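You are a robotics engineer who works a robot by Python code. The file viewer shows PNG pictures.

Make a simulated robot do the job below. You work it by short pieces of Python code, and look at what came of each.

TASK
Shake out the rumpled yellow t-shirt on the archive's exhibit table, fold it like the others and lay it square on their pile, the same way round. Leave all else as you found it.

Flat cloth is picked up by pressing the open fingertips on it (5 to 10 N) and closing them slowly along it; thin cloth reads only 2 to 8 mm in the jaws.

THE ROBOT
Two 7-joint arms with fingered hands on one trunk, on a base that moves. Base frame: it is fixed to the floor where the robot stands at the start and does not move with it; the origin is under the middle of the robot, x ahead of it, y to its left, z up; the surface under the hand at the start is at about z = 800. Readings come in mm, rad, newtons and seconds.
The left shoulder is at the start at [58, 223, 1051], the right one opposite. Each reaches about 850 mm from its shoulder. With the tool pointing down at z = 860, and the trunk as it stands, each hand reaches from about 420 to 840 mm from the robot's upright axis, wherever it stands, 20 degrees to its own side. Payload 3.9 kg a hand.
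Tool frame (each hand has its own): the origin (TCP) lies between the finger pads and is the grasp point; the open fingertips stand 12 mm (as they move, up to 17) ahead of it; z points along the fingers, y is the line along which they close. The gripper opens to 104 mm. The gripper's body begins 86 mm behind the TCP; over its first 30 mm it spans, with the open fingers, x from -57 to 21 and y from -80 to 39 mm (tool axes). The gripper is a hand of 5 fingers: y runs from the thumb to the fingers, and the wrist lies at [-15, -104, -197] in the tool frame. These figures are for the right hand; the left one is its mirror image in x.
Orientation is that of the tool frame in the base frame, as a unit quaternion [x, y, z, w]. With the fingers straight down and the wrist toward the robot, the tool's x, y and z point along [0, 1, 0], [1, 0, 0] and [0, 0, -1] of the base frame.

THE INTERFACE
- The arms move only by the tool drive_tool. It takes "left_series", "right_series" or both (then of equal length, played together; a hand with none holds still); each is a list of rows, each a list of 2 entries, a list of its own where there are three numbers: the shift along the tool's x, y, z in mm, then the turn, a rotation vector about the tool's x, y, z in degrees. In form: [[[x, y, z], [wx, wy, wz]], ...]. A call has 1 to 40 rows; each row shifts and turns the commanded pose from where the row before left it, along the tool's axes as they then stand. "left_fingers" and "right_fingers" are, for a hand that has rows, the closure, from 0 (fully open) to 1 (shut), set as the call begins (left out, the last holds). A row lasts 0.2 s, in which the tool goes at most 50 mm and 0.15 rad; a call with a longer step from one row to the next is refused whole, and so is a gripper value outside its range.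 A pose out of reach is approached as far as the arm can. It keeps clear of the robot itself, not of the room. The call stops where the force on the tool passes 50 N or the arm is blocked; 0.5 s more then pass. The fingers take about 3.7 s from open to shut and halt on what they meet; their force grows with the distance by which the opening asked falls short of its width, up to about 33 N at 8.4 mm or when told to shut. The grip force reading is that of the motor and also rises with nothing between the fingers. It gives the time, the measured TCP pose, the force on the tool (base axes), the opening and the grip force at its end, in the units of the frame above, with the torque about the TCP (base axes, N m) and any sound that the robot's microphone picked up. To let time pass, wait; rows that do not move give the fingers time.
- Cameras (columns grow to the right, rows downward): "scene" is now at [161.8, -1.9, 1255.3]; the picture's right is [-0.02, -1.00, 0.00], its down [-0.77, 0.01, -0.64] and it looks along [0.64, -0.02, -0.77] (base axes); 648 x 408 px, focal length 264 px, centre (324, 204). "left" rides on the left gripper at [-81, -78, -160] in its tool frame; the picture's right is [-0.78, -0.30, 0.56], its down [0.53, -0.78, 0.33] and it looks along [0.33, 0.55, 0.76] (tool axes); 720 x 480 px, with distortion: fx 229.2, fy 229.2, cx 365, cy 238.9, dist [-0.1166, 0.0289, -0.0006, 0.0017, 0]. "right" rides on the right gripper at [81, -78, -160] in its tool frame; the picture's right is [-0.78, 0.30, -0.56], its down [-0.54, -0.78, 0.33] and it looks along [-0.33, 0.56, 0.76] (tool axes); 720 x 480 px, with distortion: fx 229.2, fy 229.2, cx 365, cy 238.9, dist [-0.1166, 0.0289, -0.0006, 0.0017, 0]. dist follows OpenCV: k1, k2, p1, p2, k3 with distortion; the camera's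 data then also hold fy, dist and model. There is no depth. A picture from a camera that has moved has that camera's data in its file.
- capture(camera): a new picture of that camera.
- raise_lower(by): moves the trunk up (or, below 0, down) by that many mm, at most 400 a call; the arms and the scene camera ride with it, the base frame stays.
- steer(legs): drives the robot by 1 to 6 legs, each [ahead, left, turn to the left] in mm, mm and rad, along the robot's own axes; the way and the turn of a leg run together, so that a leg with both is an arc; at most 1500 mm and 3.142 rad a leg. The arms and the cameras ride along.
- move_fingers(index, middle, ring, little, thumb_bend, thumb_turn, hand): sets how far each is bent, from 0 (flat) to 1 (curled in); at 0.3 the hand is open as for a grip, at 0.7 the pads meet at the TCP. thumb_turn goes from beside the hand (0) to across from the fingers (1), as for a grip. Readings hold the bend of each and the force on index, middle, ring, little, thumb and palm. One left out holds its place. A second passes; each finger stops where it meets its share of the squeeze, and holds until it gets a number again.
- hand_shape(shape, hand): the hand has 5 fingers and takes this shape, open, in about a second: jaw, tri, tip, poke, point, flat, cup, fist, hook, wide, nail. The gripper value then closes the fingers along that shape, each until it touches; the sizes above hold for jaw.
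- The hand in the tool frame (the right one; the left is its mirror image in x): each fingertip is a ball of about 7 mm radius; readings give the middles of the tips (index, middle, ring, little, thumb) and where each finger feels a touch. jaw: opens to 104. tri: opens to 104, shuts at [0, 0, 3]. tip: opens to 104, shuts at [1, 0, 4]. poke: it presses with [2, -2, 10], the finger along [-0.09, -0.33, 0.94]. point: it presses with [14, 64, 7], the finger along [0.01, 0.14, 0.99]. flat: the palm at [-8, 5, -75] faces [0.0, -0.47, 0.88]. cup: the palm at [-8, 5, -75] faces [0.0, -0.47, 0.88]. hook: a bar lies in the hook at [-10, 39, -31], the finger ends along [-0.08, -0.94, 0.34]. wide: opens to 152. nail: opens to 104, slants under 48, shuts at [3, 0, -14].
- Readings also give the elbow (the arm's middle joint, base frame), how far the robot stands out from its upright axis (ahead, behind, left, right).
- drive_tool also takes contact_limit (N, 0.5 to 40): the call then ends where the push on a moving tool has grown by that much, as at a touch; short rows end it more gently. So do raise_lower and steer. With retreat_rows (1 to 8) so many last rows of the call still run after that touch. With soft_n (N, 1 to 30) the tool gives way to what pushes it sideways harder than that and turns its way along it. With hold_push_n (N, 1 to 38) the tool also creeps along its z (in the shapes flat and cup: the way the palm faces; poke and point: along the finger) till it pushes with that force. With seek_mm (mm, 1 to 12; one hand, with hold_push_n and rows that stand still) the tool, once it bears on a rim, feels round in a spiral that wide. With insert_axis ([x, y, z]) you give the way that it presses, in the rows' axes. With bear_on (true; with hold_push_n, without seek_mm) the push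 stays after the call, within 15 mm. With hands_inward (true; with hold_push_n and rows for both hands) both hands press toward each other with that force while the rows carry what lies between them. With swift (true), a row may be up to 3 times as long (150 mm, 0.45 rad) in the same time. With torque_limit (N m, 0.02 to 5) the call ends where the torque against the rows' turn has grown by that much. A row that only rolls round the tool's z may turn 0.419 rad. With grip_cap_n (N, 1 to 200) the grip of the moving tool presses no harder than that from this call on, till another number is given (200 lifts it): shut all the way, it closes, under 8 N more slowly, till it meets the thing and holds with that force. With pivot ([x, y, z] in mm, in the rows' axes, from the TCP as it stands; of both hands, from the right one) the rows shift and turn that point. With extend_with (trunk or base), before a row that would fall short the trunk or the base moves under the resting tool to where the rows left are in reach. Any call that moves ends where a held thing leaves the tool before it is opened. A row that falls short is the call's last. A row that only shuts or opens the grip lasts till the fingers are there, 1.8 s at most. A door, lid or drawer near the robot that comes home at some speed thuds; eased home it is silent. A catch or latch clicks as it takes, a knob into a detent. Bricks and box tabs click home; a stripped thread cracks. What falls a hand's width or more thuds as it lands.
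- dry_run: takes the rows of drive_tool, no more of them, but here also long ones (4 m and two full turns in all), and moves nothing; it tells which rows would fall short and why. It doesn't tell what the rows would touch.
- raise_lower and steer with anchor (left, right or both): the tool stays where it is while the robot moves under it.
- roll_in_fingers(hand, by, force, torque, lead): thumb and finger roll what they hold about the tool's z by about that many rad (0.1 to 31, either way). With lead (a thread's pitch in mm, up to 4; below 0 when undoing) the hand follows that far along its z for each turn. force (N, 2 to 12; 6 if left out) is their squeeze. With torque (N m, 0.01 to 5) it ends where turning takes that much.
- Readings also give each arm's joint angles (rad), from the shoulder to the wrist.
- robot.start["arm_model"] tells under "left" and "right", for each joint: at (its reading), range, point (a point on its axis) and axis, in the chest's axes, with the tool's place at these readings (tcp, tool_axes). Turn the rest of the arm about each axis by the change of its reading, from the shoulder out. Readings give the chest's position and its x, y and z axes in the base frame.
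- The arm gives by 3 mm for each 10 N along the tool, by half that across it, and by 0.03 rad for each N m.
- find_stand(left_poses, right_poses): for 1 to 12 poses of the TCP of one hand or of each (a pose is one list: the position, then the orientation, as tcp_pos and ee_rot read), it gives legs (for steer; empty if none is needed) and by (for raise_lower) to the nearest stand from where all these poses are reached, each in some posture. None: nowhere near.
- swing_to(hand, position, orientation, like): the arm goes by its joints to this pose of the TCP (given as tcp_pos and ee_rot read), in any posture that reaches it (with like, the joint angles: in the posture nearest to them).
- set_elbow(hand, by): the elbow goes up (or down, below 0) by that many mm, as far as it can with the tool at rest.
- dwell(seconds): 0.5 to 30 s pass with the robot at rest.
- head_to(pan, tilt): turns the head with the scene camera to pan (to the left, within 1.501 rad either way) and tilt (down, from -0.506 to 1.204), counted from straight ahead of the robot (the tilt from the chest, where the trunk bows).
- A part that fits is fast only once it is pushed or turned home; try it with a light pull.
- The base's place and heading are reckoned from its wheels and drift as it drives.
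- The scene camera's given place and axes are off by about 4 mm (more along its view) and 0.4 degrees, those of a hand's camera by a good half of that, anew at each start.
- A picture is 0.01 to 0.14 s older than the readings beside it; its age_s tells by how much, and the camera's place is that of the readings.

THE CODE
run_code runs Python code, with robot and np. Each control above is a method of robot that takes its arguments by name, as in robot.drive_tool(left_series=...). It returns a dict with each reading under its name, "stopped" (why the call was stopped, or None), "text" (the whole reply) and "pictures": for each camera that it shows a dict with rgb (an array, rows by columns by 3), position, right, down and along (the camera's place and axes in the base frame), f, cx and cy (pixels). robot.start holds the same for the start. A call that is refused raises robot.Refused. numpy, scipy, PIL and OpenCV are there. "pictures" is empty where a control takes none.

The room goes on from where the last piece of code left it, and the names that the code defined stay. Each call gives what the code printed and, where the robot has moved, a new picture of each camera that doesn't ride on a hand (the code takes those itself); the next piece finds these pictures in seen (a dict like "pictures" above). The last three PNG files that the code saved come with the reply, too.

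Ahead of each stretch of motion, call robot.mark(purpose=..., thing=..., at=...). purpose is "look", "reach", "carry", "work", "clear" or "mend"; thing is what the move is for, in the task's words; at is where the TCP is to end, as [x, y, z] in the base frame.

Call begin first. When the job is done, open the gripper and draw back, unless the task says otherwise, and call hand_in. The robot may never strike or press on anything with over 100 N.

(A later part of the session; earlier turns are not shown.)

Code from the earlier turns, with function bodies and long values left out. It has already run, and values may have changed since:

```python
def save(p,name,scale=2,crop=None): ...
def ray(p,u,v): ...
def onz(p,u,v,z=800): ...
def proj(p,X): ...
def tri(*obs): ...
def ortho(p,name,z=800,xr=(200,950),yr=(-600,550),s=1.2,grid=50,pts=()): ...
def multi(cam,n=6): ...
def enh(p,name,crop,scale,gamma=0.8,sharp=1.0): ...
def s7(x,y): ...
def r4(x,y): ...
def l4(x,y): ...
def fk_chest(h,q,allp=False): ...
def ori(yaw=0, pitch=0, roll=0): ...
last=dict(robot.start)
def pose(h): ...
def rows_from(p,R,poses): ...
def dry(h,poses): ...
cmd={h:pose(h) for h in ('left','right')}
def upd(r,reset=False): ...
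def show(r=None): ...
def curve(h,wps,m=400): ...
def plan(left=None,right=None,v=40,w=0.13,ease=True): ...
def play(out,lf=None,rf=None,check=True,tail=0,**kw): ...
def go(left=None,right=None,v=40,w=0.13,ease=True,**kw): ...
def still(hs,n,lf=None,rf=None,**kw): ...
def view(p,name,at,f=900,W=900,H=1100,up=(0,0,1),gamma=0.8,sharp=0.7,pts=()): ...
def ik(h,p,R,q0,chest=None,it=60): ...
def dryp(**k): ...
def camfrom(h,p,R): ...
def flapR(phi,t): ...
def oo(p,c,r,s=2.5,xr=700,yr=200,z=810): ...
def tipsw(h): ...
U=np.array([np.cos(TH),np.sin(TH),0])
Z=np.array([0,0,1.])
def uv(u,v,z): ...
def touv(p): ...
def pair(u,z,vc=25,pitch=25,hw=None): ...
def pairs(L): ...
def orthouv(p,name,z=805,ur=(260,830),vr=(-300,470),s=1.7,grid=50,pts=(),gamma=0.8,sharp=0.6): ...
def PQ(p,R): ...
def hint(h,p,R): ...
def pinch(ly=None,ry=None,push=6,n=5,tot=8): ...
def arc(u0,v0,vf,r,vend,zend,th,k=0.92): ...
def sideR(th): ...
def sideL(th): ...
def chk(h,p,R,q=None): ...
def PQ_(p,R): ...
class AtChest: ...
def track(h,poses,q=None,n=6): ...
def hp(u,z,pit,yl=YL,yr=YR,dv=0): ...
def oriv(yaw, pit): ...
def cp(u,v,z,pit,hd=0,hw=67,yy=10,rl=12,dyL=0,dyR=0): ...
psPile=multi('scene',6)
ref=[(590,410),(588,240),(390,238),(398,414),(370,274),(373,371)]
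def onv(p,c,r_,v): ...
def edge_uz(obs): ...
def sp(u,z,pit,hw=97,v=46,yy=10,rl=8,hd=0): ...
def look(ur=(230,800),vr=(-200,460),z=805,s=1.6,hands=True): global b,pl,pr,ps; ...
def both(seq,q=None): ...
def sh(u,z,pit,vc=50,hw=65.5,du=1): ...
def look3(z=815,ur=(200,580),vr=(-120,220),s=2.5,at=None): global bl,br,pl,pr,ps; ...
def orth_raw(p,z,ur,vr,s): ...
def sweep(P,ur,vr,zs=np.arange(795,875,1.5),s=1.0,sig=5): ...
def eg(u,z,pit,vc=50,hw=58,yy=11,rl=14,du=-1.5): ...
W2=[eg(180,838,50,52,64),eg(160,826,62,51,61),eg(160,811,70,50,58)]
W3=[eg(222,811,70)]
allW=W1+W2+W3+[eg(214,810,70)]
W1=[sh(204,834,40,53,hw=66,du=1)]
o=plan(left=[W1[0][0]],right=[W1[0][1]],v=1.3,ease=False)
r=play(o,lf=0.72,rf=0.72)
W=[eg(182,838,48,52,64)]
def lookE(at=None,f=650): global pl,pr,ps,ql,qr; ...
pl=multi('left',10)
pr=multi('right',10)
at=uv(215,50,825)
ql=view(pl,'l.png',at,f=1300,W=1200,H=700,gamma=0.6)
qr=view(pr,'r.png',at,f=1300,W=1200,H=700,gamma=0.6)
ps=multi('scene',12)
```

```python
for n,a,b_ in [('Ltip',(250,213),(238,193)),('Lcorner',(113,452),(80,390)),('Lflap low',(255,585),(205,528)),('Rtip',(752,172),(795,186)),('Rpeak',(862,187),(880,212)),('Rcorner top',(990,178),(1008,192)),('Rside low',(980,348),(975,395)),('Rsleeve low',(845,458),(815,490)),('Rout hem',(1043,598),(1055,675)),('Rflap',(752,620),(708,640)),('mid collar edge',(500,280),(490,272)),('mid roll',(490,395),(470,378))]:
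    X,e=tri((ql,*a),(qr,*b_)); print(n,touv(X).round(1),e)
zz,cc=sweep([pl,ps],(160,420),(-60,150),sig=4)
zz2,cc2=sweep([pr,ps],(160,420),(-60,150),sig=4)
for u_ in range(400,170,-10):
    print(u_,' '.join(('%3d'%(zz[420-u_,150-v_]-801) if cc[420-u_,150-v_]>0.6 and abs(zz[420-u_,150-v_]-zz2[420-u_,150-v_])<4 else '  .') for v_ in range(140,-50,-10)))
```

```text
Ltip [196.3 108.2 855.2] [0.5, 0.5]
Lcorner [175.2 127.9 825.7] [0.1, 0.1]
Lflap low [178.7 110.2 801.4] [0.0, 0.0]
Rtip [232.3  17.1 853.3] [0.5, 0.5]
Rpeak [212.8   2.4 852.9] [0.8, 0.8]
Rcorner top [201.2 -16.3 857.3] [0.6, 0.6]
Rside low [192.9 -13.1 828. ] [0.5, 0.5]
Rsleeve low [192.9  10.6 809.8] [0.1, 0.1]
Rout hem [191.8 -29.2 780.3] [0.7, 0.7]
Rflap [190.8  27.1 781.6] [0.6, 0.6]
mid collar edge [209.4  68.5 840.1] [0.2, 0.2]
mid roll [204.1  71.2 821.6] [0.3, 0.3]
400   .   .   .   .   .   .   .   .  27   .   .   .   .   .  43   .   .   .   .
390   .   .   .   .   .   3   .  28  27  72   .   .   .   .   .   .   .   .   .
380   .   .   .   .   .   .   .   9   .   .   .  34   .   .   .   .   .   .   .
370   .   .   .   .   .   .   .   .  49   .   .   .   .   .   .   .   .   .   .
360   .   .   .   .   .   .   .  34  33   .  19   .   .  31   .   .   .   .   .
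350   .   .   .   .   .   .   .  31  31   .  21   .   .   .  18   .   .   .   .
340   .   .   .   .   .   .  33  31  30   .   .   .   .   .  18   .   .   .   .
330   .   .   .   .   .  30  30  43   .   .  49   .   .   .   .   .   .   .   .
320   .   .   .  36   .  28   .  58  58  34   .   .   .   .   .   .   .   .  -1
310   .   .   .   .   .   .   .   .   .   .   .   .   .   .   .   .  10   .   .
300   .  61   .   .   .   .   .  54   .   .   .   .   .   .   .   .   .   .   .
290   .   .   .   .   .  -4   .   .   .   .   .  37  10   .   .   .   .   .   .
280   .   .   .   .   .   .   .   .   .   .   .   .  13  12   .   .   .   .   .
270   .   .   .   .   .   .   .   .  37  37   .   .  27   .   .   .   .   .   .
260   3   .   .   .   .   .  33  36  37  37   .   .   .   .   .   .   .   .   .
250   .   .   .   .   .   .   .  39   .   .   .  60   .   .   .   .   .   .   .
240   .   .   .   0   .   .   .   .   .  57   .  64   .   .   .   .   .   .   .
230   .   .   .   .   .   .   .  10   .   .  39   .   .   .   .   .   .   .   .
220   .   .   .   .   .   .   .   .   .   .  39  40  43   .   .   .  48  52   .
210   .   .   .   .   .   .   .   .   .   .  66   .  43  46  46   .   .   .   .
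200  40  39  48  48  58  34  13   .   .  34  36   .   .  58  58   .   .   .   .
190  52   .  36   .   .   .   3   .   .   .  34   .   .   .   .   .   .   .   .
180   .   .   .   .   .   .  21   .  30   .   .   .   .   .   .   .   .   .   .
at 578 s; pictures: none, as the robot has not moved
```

```python
W=[eg(162,829,55,52,62),eg(152,813,66,51,59)]
print(dryp(left=[w[0] for w in W],right=[w[1] for w in W],v=8,w=0.06))
robot.mark(purpose='reach',thing='open end of the folded yellow t-shirt',at=uv(213,108,810).tolist())
go(left=[w[0] for w in W],right=[w[1] for w in W],v=8,w=0.06,lf=0.4,rf=0.4)
lookE(at=uv(215,50,815),f=1000)
```

```text
(7, ['every row is in reach', ('left', [-0.37, 0.01, -0.27, 2.15, -1.33, 0.26, 1.18], np.float64(0.0)), ('right', [0.11, 0.67, -1.14, 2.21, -1.52, -1.08, 1.57], np.float64(0.0))])
left [164.8  81.5 814.7] err [-2.51 -0.69  1.7 ] F [-0.4  0.  -0.1] w 61.6 g 0.1 [0.0, 0.1, 0.0, 0.0, 0.1, 0.0] q [-0.382, 0.005, -0.276, 2.161, -1.326, 0.262, 1.182]
right [148.  -34.6 813.1] err [-1.78 -0.07  0.1 ] F [-0.1  0.3  0.3] w 59.5 g 0.0 [0.1, 0.0, 0.1, 0.0, 0.0, 0.0] q [0.11, 0.674, -1.152, 2.211, -1.527, -1.098, 1.576]
t 580.3 chest [-221.5, 49.0, 1096.1]
left [148.14 108.88 814.7 ] [[165.0, 95.0, 847.0], [170.0, 112.0, 848.0], [172.0, 128.0, 852.0], [166.0, 145.0, 860.0], [135.0, 115.0, 779.0]]
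right [151.76  -8.37 813.1 ] [[169.0, 6.0, 844.0], [174.0, -10.0, 847.0], [177.0, -27.0, 851.0], [171.0, -44.0, 859.0], [139.0, -16.0, 777.0]]
at 580 s; pictures: scene, l.png, r.png, o.png
```

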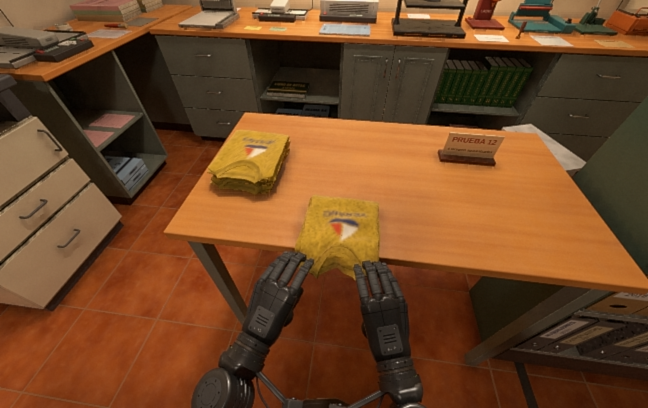

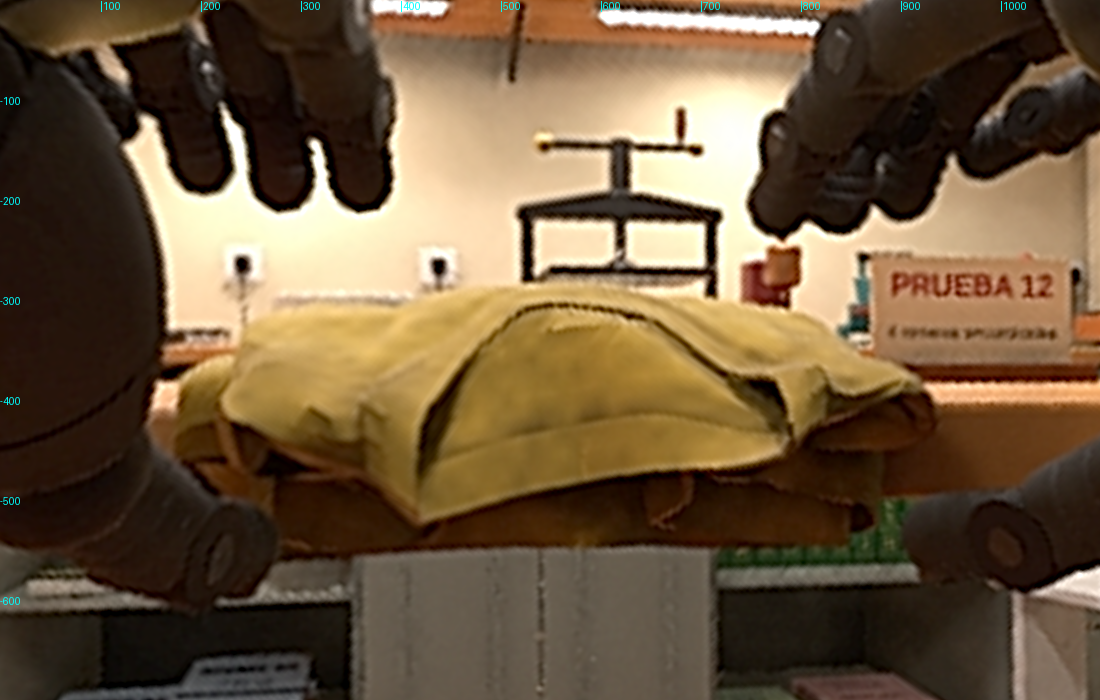

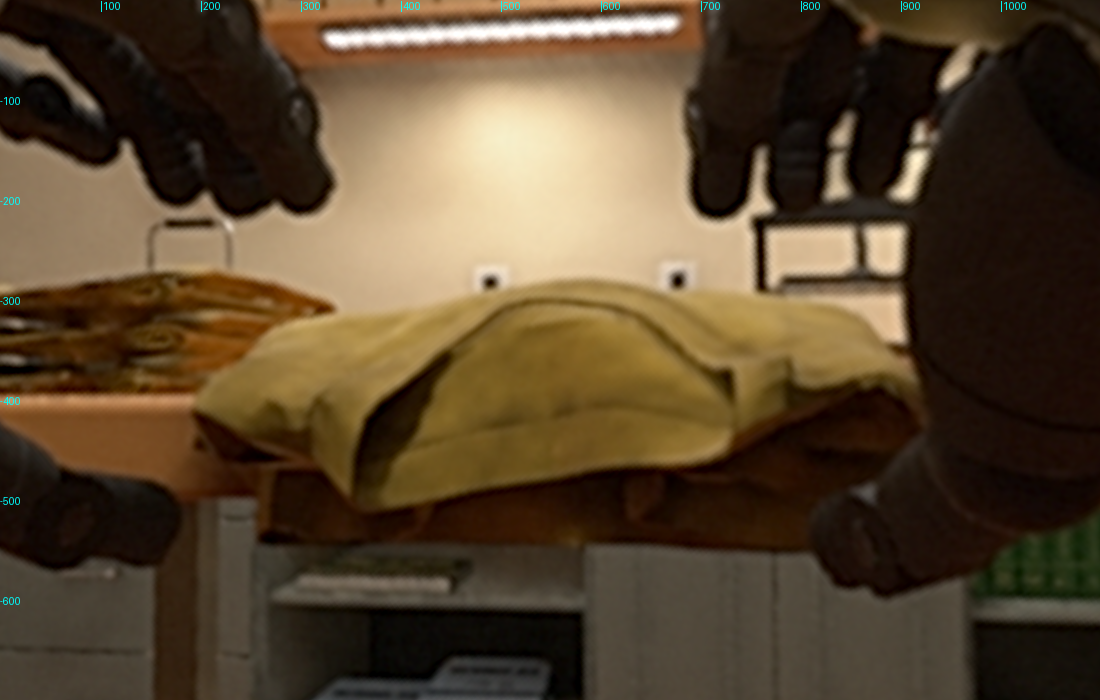

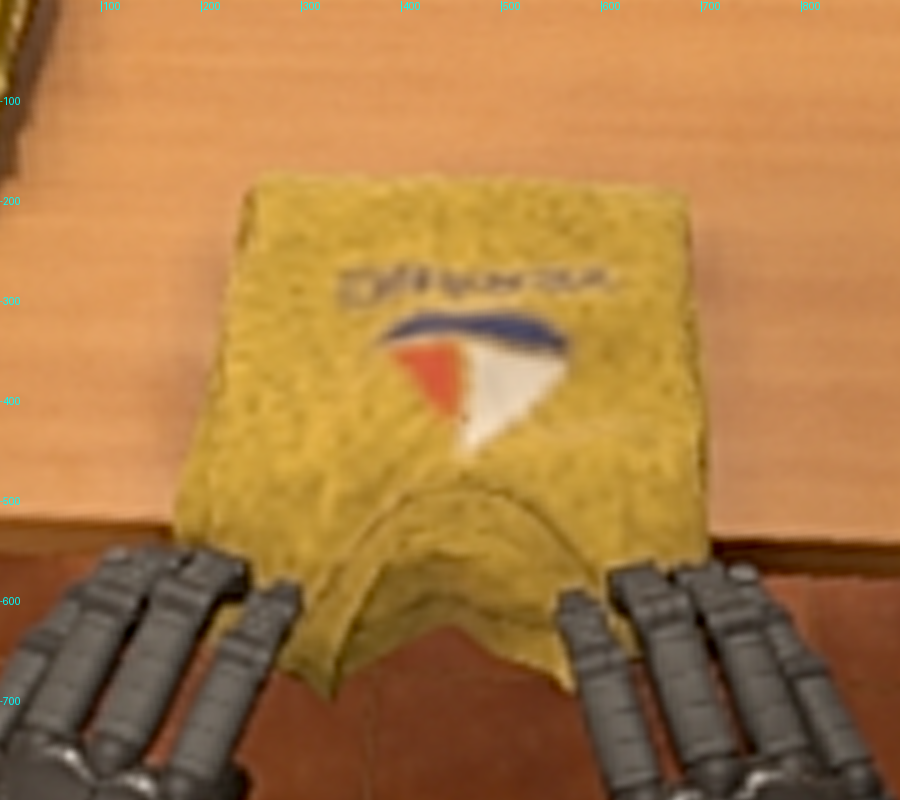

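```python
pl=multi('left',12); pr=multi('right',12)
at=uv(215,50,805)
ql=view(pl,'l.png',at,f=1300,W=1300,H=600,gamma=0.5); qr=view(pr,'r.png',at,f=1300,W=1300,H=600,gamma=0.5)
orthouv(ps,'o.png',z=820,ur=(130,430),vr=(-80,190),s=3.3)
```

```text
at 580 s; pictures: l.png, r.png, o.png
```

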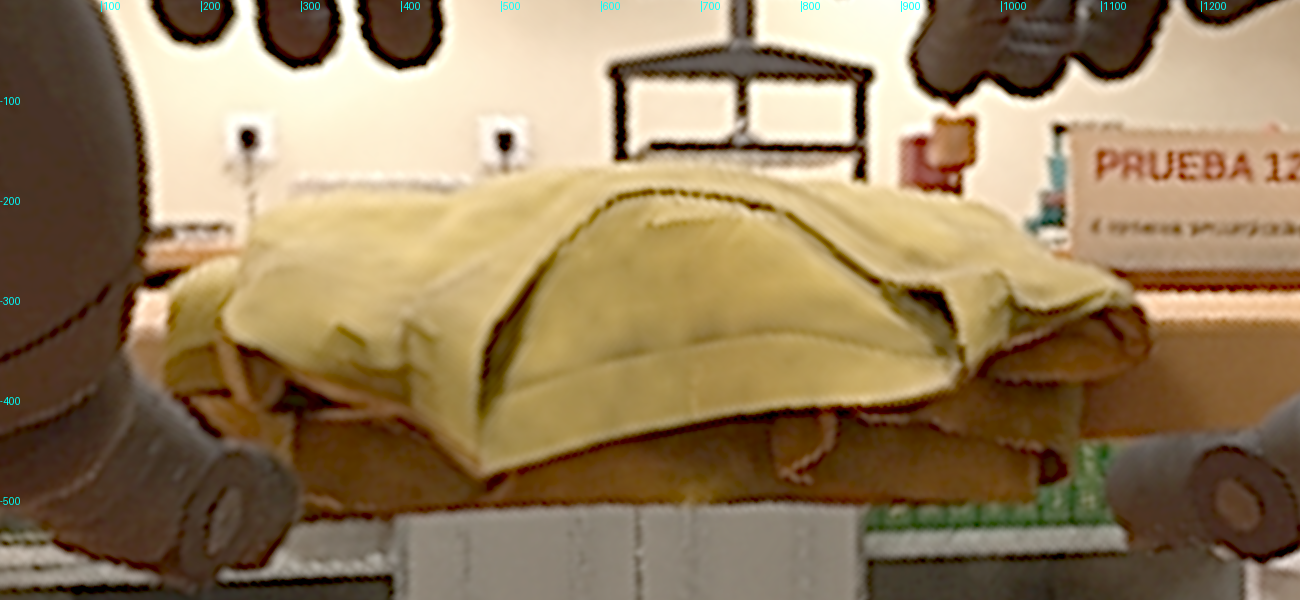

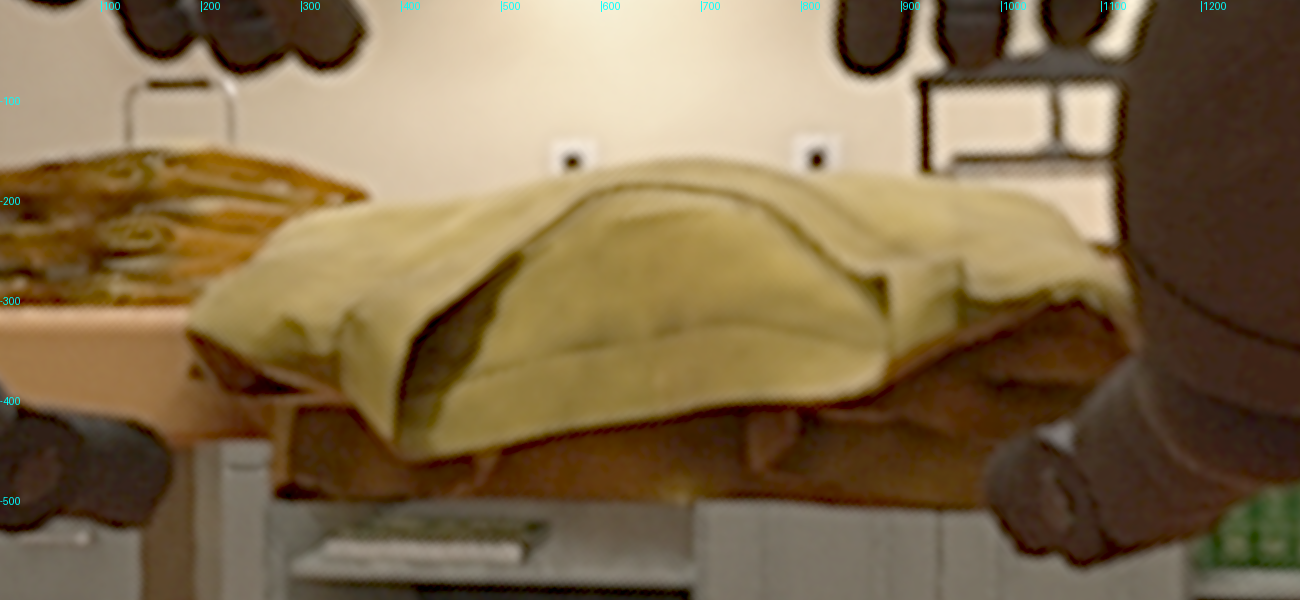

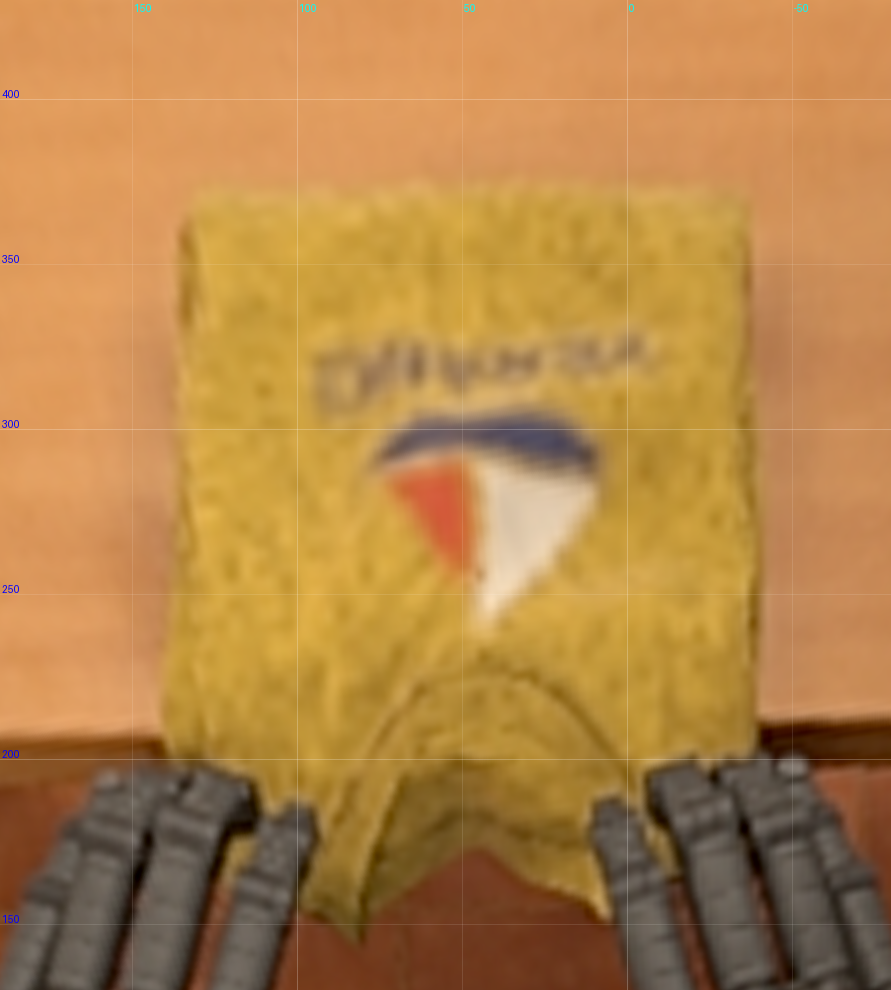

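```python
for n,a,b_ in [('Ltip',(480,475),(398,460)),('Lcorner',(222,325),(188,330)),('Rtip',(962,380),(885,385)),('Rcorner',(1133,300),(1075,298)),('Rflap',(790,480),(760,470)),('Lflap',(490,490),(470,490)),('hem mid',(690,500),(678,497)),('Lhem',(290,520),(278,498)),('neck top',(680,190),(660,184)),('Lbump',(335,323),(285,318)),('Lout',(168,390),(195,375))]:
    X,e=tri((ql,*a),(qr,*b_)); print(n,touv(X).round(1),e)
print(edge_uz([(ql,1200,320),(qr,100,327)]))
def onu(p,c,r_,u0):
    o,d=ray(p,c,r_); t=(u0-o@U)/(d@U); return touv(o+d*t).round(1)
print('edge top',onu(ql,1200,320,228),onu(qr,100,327,222),'bottom',onu(ql,1150,432,228),onu(qr,200,442,222))
print('Rout hem',onu(ql,1065,470,192),'R back hem',onu(ql,1035,497,191),'R side',onu(ql,1080,400,215))
print(touv(np.array(pl['position'])),touv(np.array(pr['position'])))
```

```text
Ltip [161.2  83.9 778.7] [0.4, 0.4]
Lcorner [170.1 124.7 800.9] [1.0, 1.0]
Rtip [159.2   6.  792.4] [0.3, 0.3]
Rcorner [155.1 -21.3 805.6] [0.1, 0.1]
Rflap [191.1  26.9 773.2] [1.3, 1.3]
Lflap [197.8  82.2 769.5] [0.6, 0.6]
hem mid [205.8  43.3 766.6] [0.5, 0.5]
Lhem [189.4 117.  767.4] [0.5, 0.5]
neck top [200.6  46.1 826.5] [0.4, 0.4]
Lbump [170.2 107.1 802. ] [0.0, 0.0]
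Lout [203.2 140.6 789.4] [0.5, 0.5]
(array([384.6, 794.9]), [-168, 269])
edge top [228.  -75.8 800.1] [222.  172.2 799. ] bottom [228.  -64.  775.2] [222.  149.1 774.3]
Rout hem [192.  -27.2 772.6] R back hem [191.  -20.8 767.7] R side [215.  -41.3 783.8]
[-44.24  83.89 809.  ] [-42.5   14.13 805.7 ]
at 580 s; pictures: none, as the robot has not moved
```

```python
def eg2(u,z,pit): return eg(u,z,pit,47.5,62.5)
W=[eg(166,802,71,49,61),eg2(200,799,72),eg2(232,799,72)]
print(dryp(left=[w[0] for w in W],right=[w[1] for w in W],v=12,w=0.06))
go(left=[w[0] for w in W],right=[w[1] for w in W],v=12,w=0.06,lf=0.25,rf=0.25)
lookE(at=uv(215,48,800),f=650)
ql=view(pl,'l.png',uv(215,48,800),f=750,W=1200,H=700,gamma=0.55); qr=view(pr,'r.png',uv(215,48,800),f=750,W=1200,H=700,gamma=0.55)
```

```text
(8, ['every row is in reach', ('left', [-0.14, -0.17, -0.14, 1.85, -1.18, 0.47, 0.96], np.float64(0.0)), ('right', [0.27, 0.67, -1.09, 1.97, -1.56, -1.02, 1.79], np.float64(0.0))])
left [243.5  67.9 800.2] err [-2.6 -0.4  1.2] F [-0.1 -0.4 -0.2] w 77.5 g 0.1 [0.0, 0.0, 0.0, 0.1, 0.1, 0.0] q [-0.124, -0.026, -0.267, 1.869, -0.892, 0.325, 0.761]
right [225.  -55.2 799.2] err [-2.35  0.12  0.2 ] F [-0.1  0.4  0.1] w 75.5 g 0.1 [0.0, 0.0, 0.1, 0.0, 0.1, 0.1] q [0.26, 0.668, -1.093, 1.984, -1.573, -1.028, 1.791]
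t 583.1 chest [-220.5, 48.8, 1095.6]
left [228.01 109.15 800.2 ] [[244.0, 94.0, 842.0], [249.0, 111.0, 843.0], [250.0, 127.0, 846.0], [241.0, 144.0, 852.0], [216.0, 116.0, 755.0]]
right [231.17 -15.29 799.2 ] [[247.0, 0.0, 841.0], [252.0, -15.0, 842.0], [254.0, -33.0, 846.0], [245.0, -50.0, 854.0], [220.0, -24.0, 755.0]]
at 583 s; pictures: scene, o.png, l.png, r.png
```

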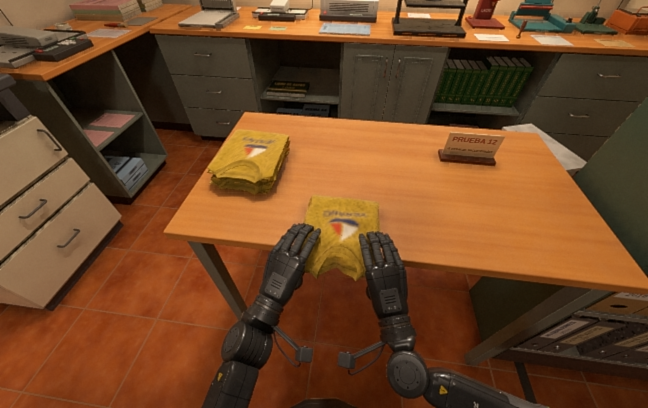

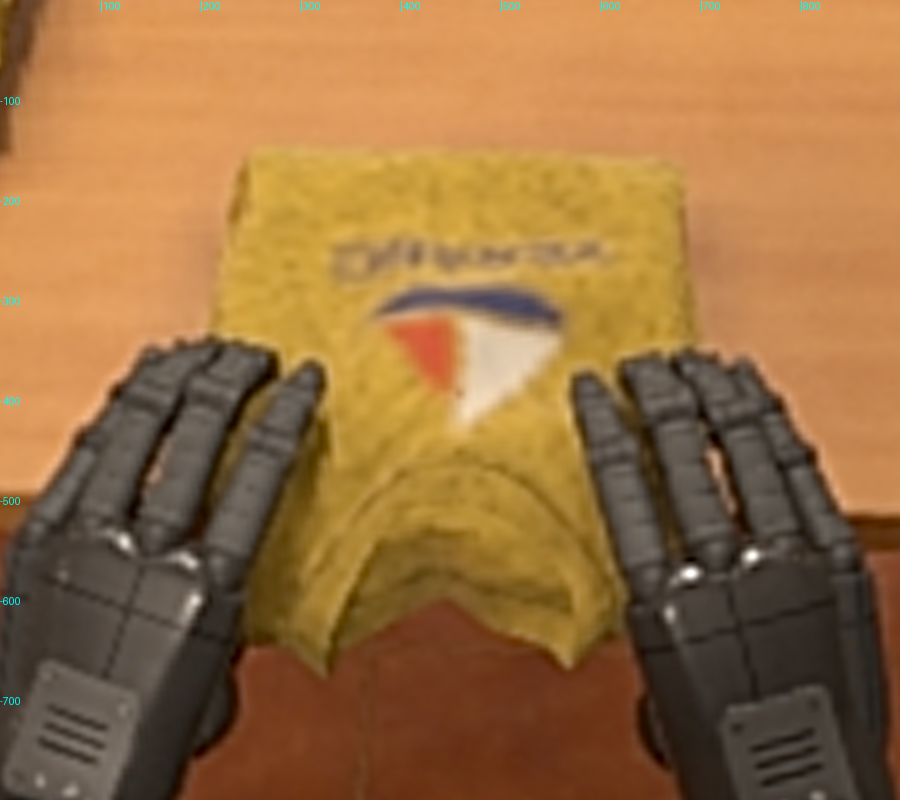

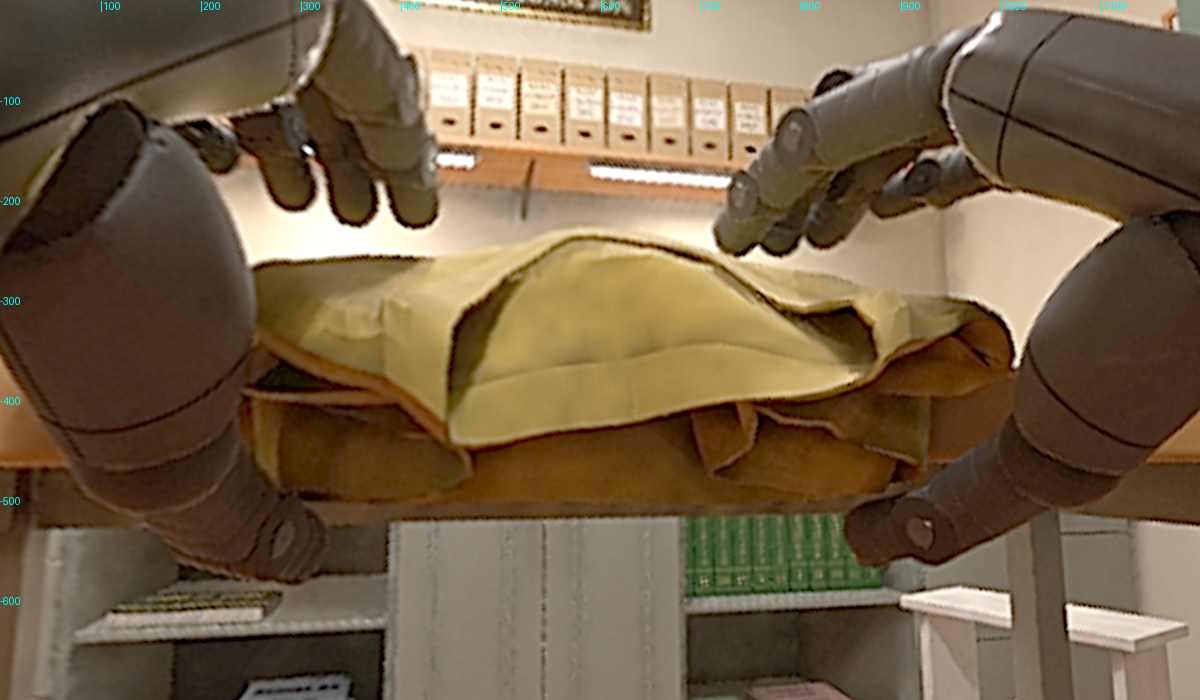

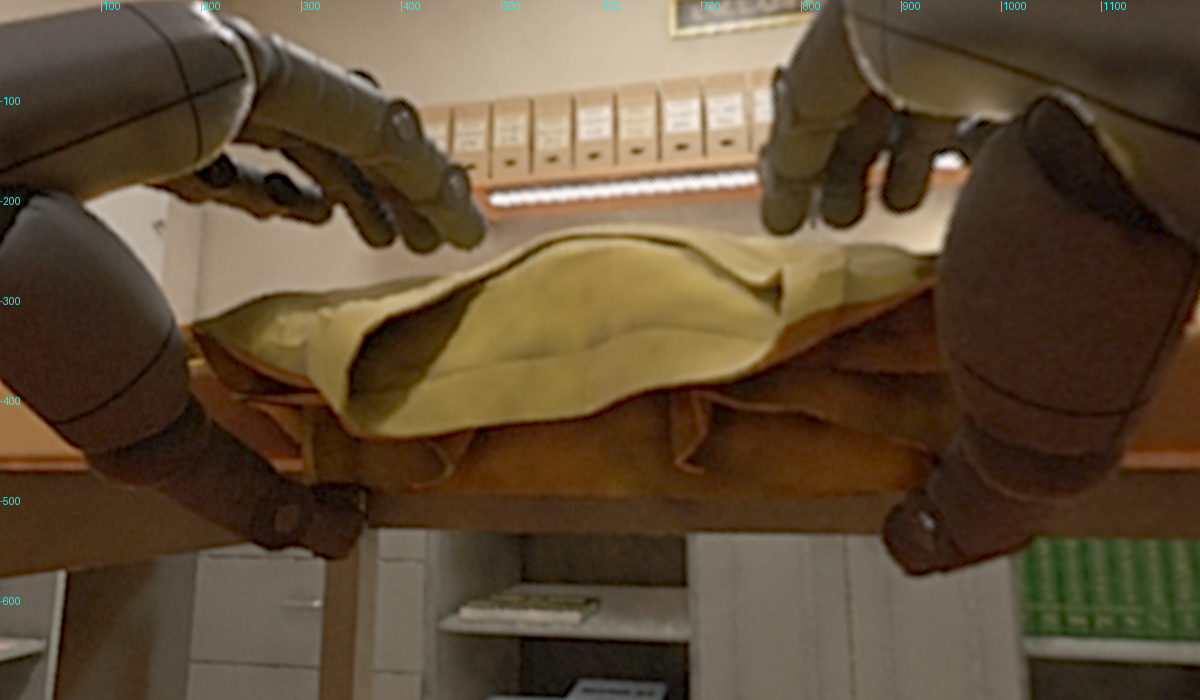

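```python
w=eg(224,804,72,47,58.5)
o=plan(left=[w[0]],right=[w[1]],v=2.3,ease=False); print(len(o['left']))
r=play(o,lf=0.62,rf=0.62,tail=2); show(r)
def lookU(at=None,f=750):
    global ps,pl,pr,ql,qr
    at=uv(215,48,800) if at is None else at
    ps=multi('scene',6); pl=multi('left',8); pr=multi('right',8)
    view(ps,'o.png',at+45*U+20*Z,f=1700,W=900,H=800)
    ql=view(pl,'l.png',at,f=f,W=1200,H=700,gamma=0.55); qr=view(pr,'r.png',at,f=f,W=1200,H=700,gamma=0.55)
    for h in ('left','right'): print(h,touv(pose(h)[0]),[touv(t).round(0).tolist() for t in tipsw(h)])
lookU()
```

```text
5
left [233.   65.2 806.7] err [-4.44 -0.06  2.7 ] F [-2.6  0.   0.8] w 20.8 g 2.5 [0.0, 0.0, 0.1, 0.1, 2.6, 0.0] q [-0.152, -0.019, -0.284, 1.913, -0.897, 0.305, 0.763]
right [218.1 -50.7 802.9] err [-1.98 -0.22 -1.1 ] F [ 0.6 -0.3 -6.4] w 32.2 g 2.7 [0.0, 0.0, 0.1, 0.1, 6.6, 0.0] q [0.248, 0.663, -1.096, 2.007, -1.574, -1.035, 1.765]
t 585.0 chest [-220.6, 48.6, 1095.5]
left [218.14 104.67 806.7 ] [[224.0, 96.0, 820.0], [231.0, 111.0, 821.0], [232.0, 129.0, 821.0], [224.0, 146.0, 829.0], [215.0, 106.0, 795.0]]
right [223.59 -12.06 802.9 ] [[230.0, -1.0, 820.0], [236.0, -18.0, 824.0], [239.0, -35.0, 824.0], [231.0, -52.0, 832.0], [218.0, -17.0, 776.0]]
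at 586 s; pictures: scene, o.png, l.png, r.png
```

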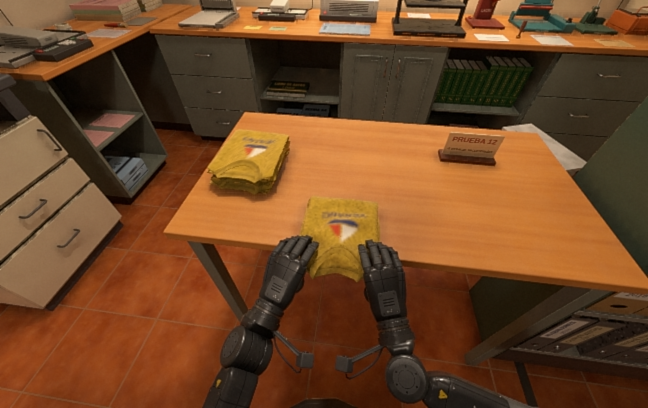

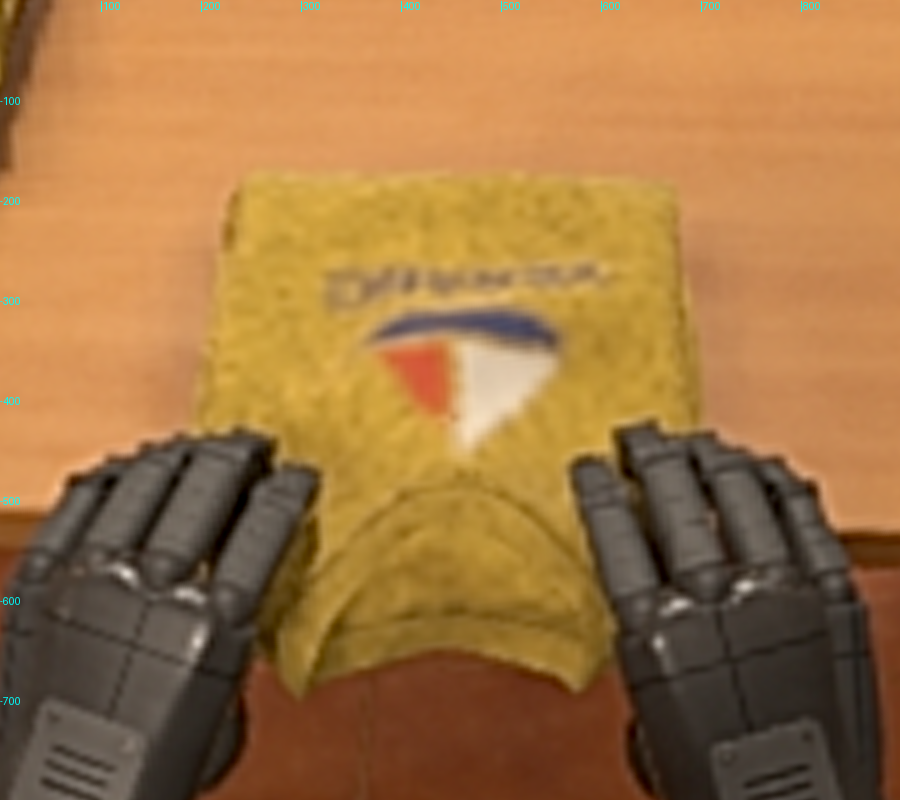

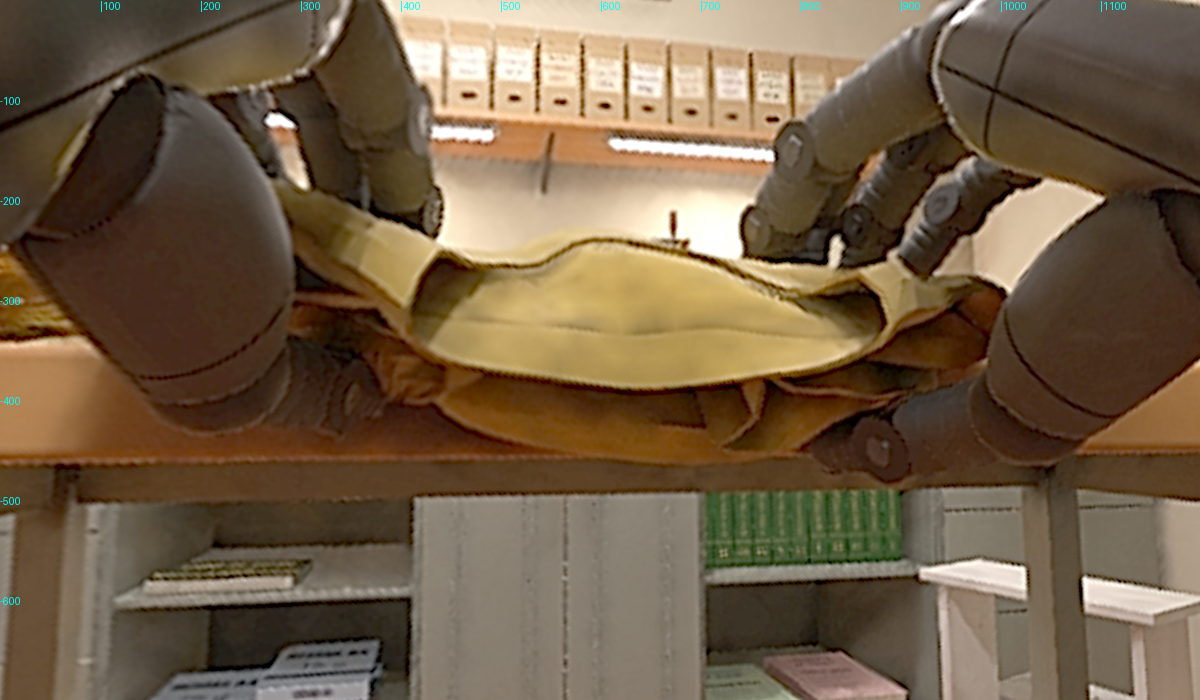

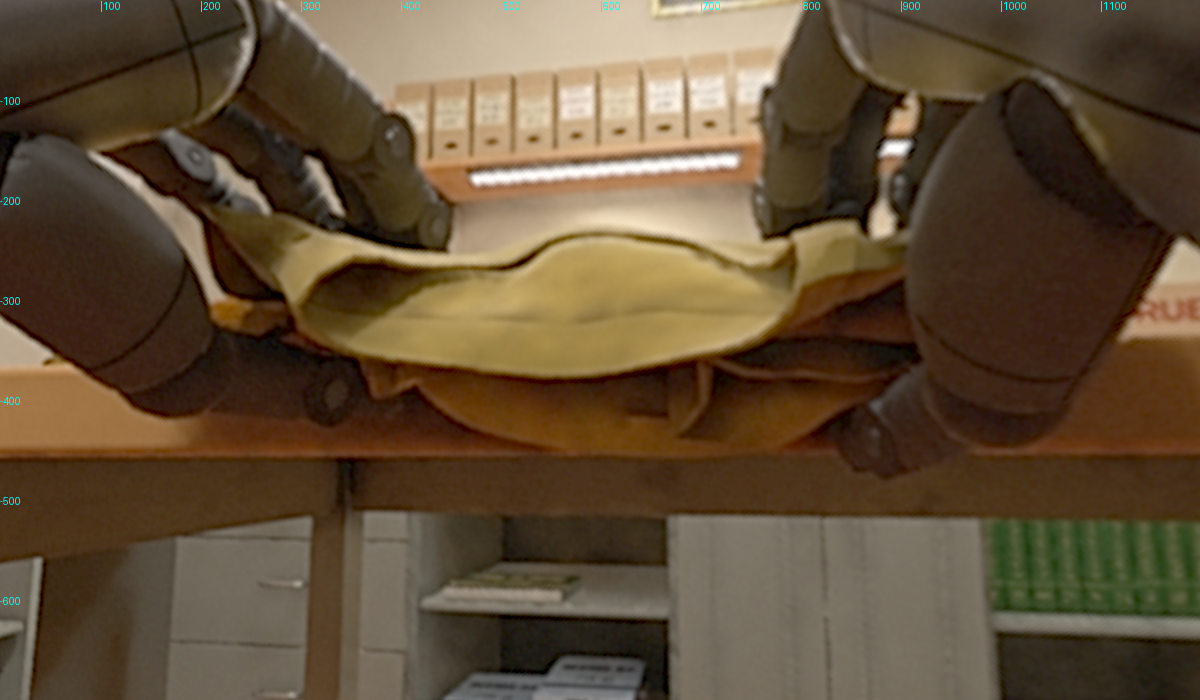

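```python
w=eg(218,805,72,47,58.5,du=-0.5)
o=plan(left=[w[0]],right=[w[1]],v=4,ease=False); print(len(o['left']))
r=play(o); show(r)
w=eg(216,809,72,47,58.5,du=-0.7)
o=plan(left=[w[0]],right=[w[1]],v=1.5,ease=False); print(len(o['left']))
r=play(o,lf=1.0,rf=1.0,tail=6); show(r)
lookU()
```

```text
2
left [230.1  66.1 806.4] err [-2.42 -0.03  1.4 ] F [ 0.2 -0.4  0.2] w 19.3 g 0.3 [0.0, 0.0, 0.1, 0.0, 0.0, 0.1] q [-0.161, -0.019, -0.284, 1.92, -0.897, 0.305, 0.757]
right [210.9 -48.5 805.7] err [-2.28  0.77  0.7 ] F [0.  0.6 0.1] w 31.9 g 0.8 [0.0, 0.1, 0.1, 0.0, 0.0, 0.0] q [0.234, 0.663, -1.101, 2.028, -1.58, -1.042, 1.747]
t 586.7 chest [-220.5, 48.9, 1095.6]
4
left [227.2  66.1 810.3] err [-3.15 -0.41  1.3 ] F [ 0.5 -0.3  1. ] w 6.9 g 15.4 [0.0, 0.0, 0.0, 0.0, 0.1, 0.0] q [-0.168, -0.01, -0.293, 1.937, -0.899, 0.293, 0.763]
right [209.8 -48.9 809.8] err [-1.61  0.05  0.8 ] F [0.1 0.7 0.5] w 12.8 g 15.4 [0.0, 0.1, 0.0, 0.1, 0.0, 0.1] q [0.232, 0.668, -1.096, 2.044, -1.571, -1.038, 1.735]
t 590.0 chest [-220.8, 48.9, 1095.6]
left [212.27 104.55 810.3 ] [[219.0, 97.0, 820.0], [222.0, 112.0, 819.0], [222.0, 130.0, 817.0], [215.0, 146.0, 823.0], [210.0, 105.0, 802.0]]
right [215.1  -11.73 809.8 ] [[221.0, -3.0, 821.0], [226.0, -19.0, 822.0], [228.0, -36.0, 821.0], [219.0, -54.0, 828.0], [213.0, -11.0, 803.0]]
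at 590 s; pictures: scene, o.png, l.png, r.png
```

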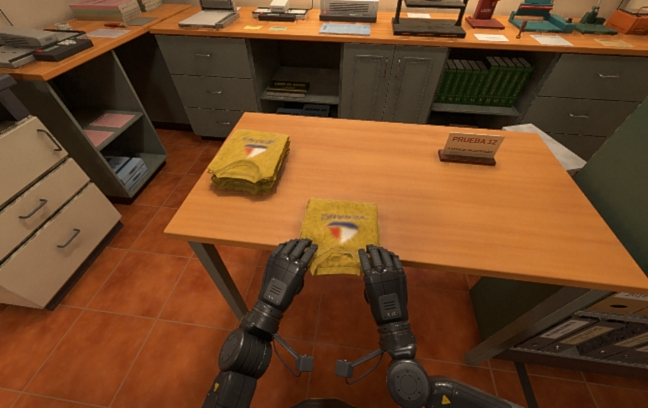

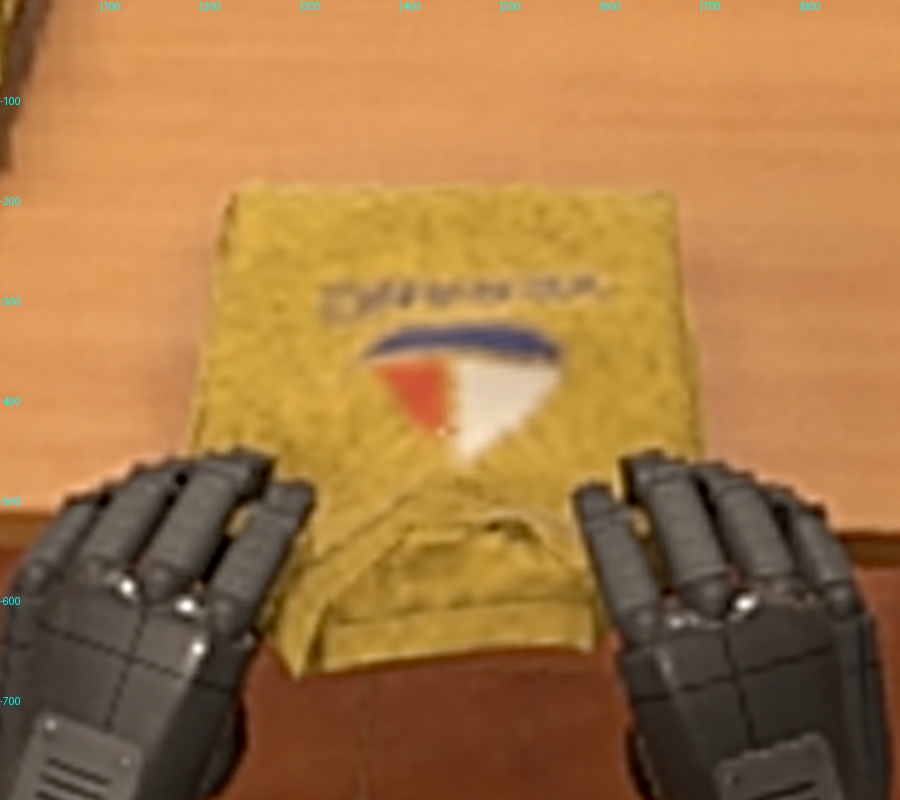

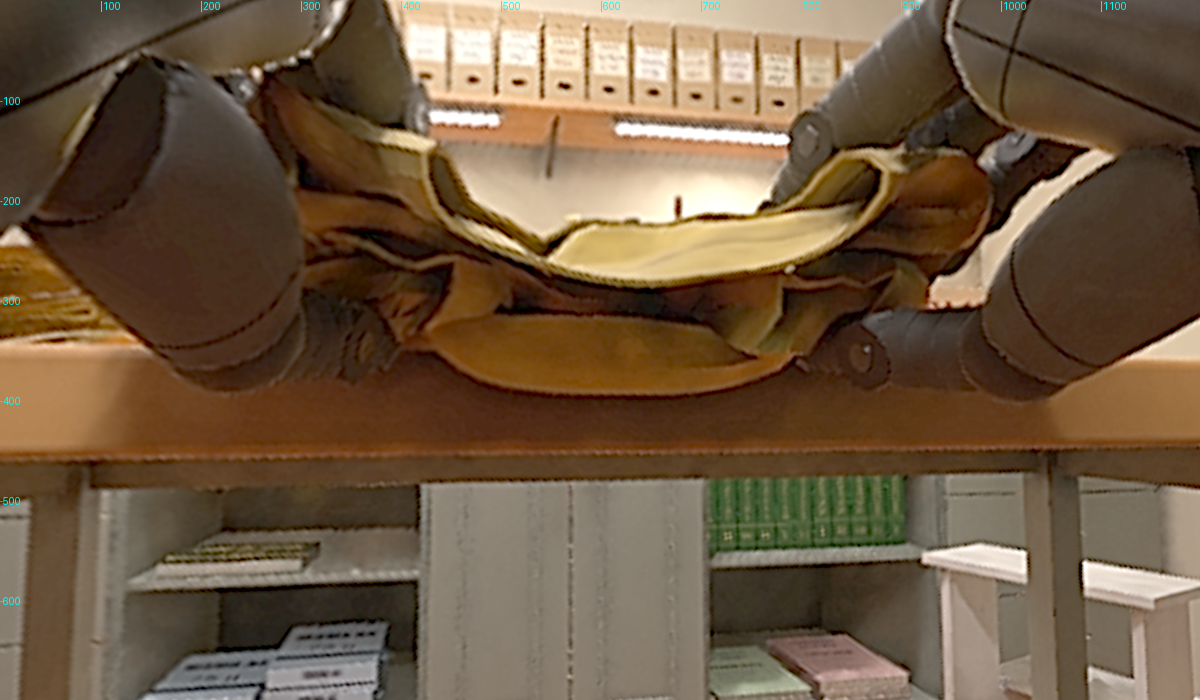

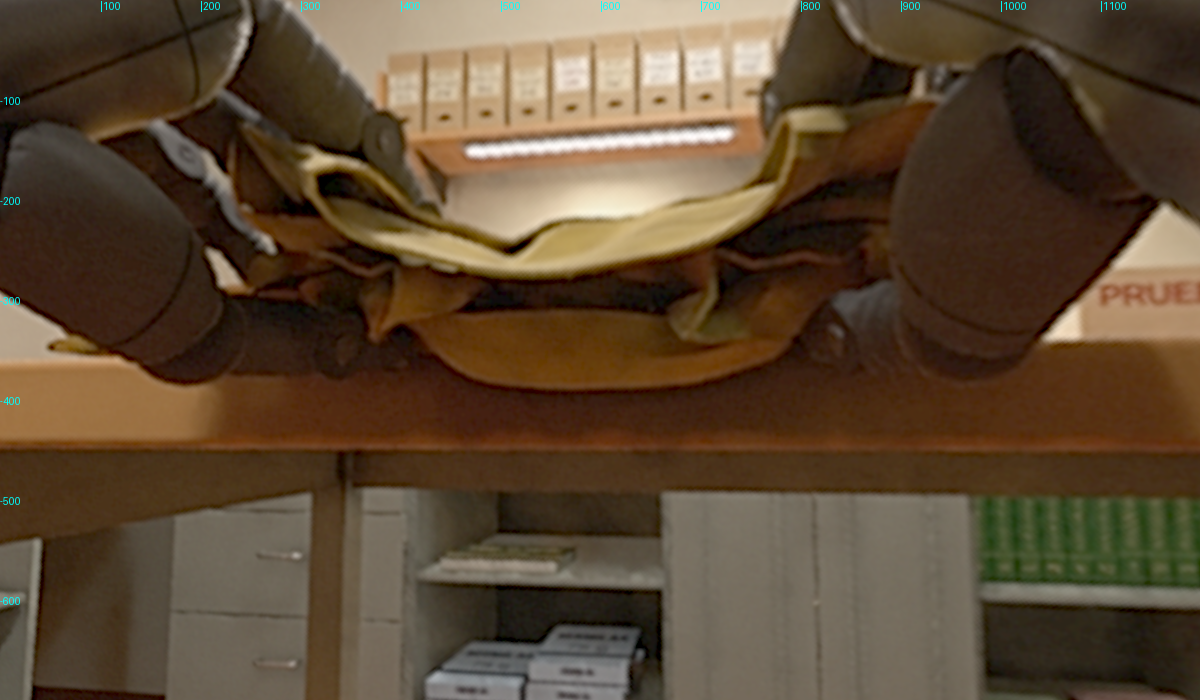

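```python
orthouv(ps,'o.png',z=0,ur=(-200,1000),vr=(-500,1200),s=0.6,grid=100)
psB=ps
orthouv(ps,'l.png',z=855,ur=(320,650),vr=(180,480),s=3)
orthouv(psPile,'r.png',z=855,ur=(320,650),vr=(180,480),s=3)
print(ref)
def pg(u,v,z,pit,hd=0): return cp(u,v,z,pit,hd,hw=58.5,yy=11,rl=14)
q0=[np.array(last['left_joint angles']),np.array(last['right_joint angles'])]
with AtChest(1096,dx=-226,dy=50):
    seq=[(cmd['left'],cmd['right']),pg(235,47,880,55),pg(300,47,950,35),pg(360,47,1040,20)]
    r=both(seq,q0)
    for h in r: print(h,r[h])
q1=[np.array(r['left'][-1][0]),np.array(r['right'][-1][0])]
for bu,bv in ((-30,10),(-30,130),(-50,200),(-10,200)):
    B=uv(bu,bv,0)
    with AtChest(1096,dx=B[0],dy=B[1]):
        seq=[pg(360+bu+231,47+bv-10,1040,20),pg(595,324,1030,20),pg(540,324,985,25),pg(470,324,930,30),pg(435,324,890,35),pg(340,324,895,35)]
        r=both(seq,q1)
        for h in r: print(bu,bv,h,r[h][1],r[h][4],r[h][5])
```

```text
[(590, 410), (588, 240), (390, 238), (398, 414), (370, 274), (373, 371)]
left [([-0.15, -0.02, -0.29, 1.92, -0.9, 0.3, 0.76], 0.0), ([0.37, 0.49, -0.8, 2.22, -0.45, -0.67, 0.91], 0.0), ([0.92, 0.43, -0.82, 2.09, 0.28, -1.15, 0.77], 0.0), ([1.32, 0.27, -0.74, 1.69, 0.7, -1.4, 0.64], 0.0)]
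right [([0.24, 0.67, -1.09, 2.04, -1.56, -1.03, 1.74], 0.0), ([0.38, 0.68, -0.94, 2.37, -0.77, -1.08, 1.2], 0.0), ([0.82, 0.62, -0.74, 2.31, 0.12, -1.39, 0.95], 0.0), ([1.22, 0.49, -0.61, 1.94, 0.61, -1.61, 0.79], 0.0)]
-30 10 left ([1.3, 0.63, -0.49, 1.29, 1.16, -1.23, -0.04], 0.0) ([0.22, 1.01, -0.07, 2.01, 1.19, -0.59, -0.01], 0.0) ([-0.4, 1.03, 0.46, 2.26, 1.33, -0.53, -0.09], 0.0)
-30 10 right ([1.49, -0.2, -0.9, 1.1, 0.29, -1.35, 0.95], 0.0) ([1.08, -0.1, -1.35, 1.7, -0.25, -1.58, 1.33], 0.0) ([1.02, -0.2, -1.46, 1.85, -0.35, -1.84, 1.34], 0.0)
-30 130 left ([1.28, 0.5, -0.59, 1.5, 0.96, -1.25, 0.28], 0.0) ([0.4, 0.86, -0.37, 2.23, 0.59, -0.77, 0.5], 0.0) ([-0.05, 1.02, -0.07, 2.51, 0.51, -0.71, 0.64], 0.02)
-30 130 right ([1.36, 0.11, -0.82, 1.53, 0.38, -1.49, 0.88], 0.0) ([0.94, 0.22, -1.24, 2.1, -0.27, -1.6, 1.22], 0.0) ([0.88, 0.11, -1.4, 2.28, -0.44, -1.89, 1.2], 0.0)
-50 200 left ([1.33, 0.36, -0.67, 1.45, 0.84, -1.24, 0.38], 0.0) ([0.57, 0.69, -0.6, 2.22, 0.36, -0.91, 0.65], 0.0) ([0.32, 0.83, -0.5, 2.51, 0.25, -0.97, 0.76], 0.04)
-50 200 right ([1.32, 0.27, -0.74, 1.61, 0.47, -1.47, 0.79], 0.0) ([0.82, 0.42, -1.07, 2.24, -0.22, -1.49, 1.12], 0.0) ([0.74, 0.32, -1.24, 2.45, -0.43, -1.76, 1.09], 0.0)
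-10 200 left ([1.27, 0.42, -0.65, 1.64, 0.84, -1.32, 0.47], 0.0) ([0.48, 0.76, -0.58, 2.36, 0.31, -0.93, 0.71], 0.0) ([0.15, 0.93, -0.44, 2.51, 0.17, -0.94, 0.84], 0.28)
-10 200 right ([1.29, 0.29, -0.75, 1.77, 0.46, -1.57, 0.86], 0.0) ([0.83, 0.41, -1.18, 2.33, -0.28, -1.61, 1.17], 0.0) ([0.76, 0.27, -1.38, 2.51, -0.53, -1.91, 1.12], 0.0)
at 590 s; pictures: o.png, l.png, r.png
```

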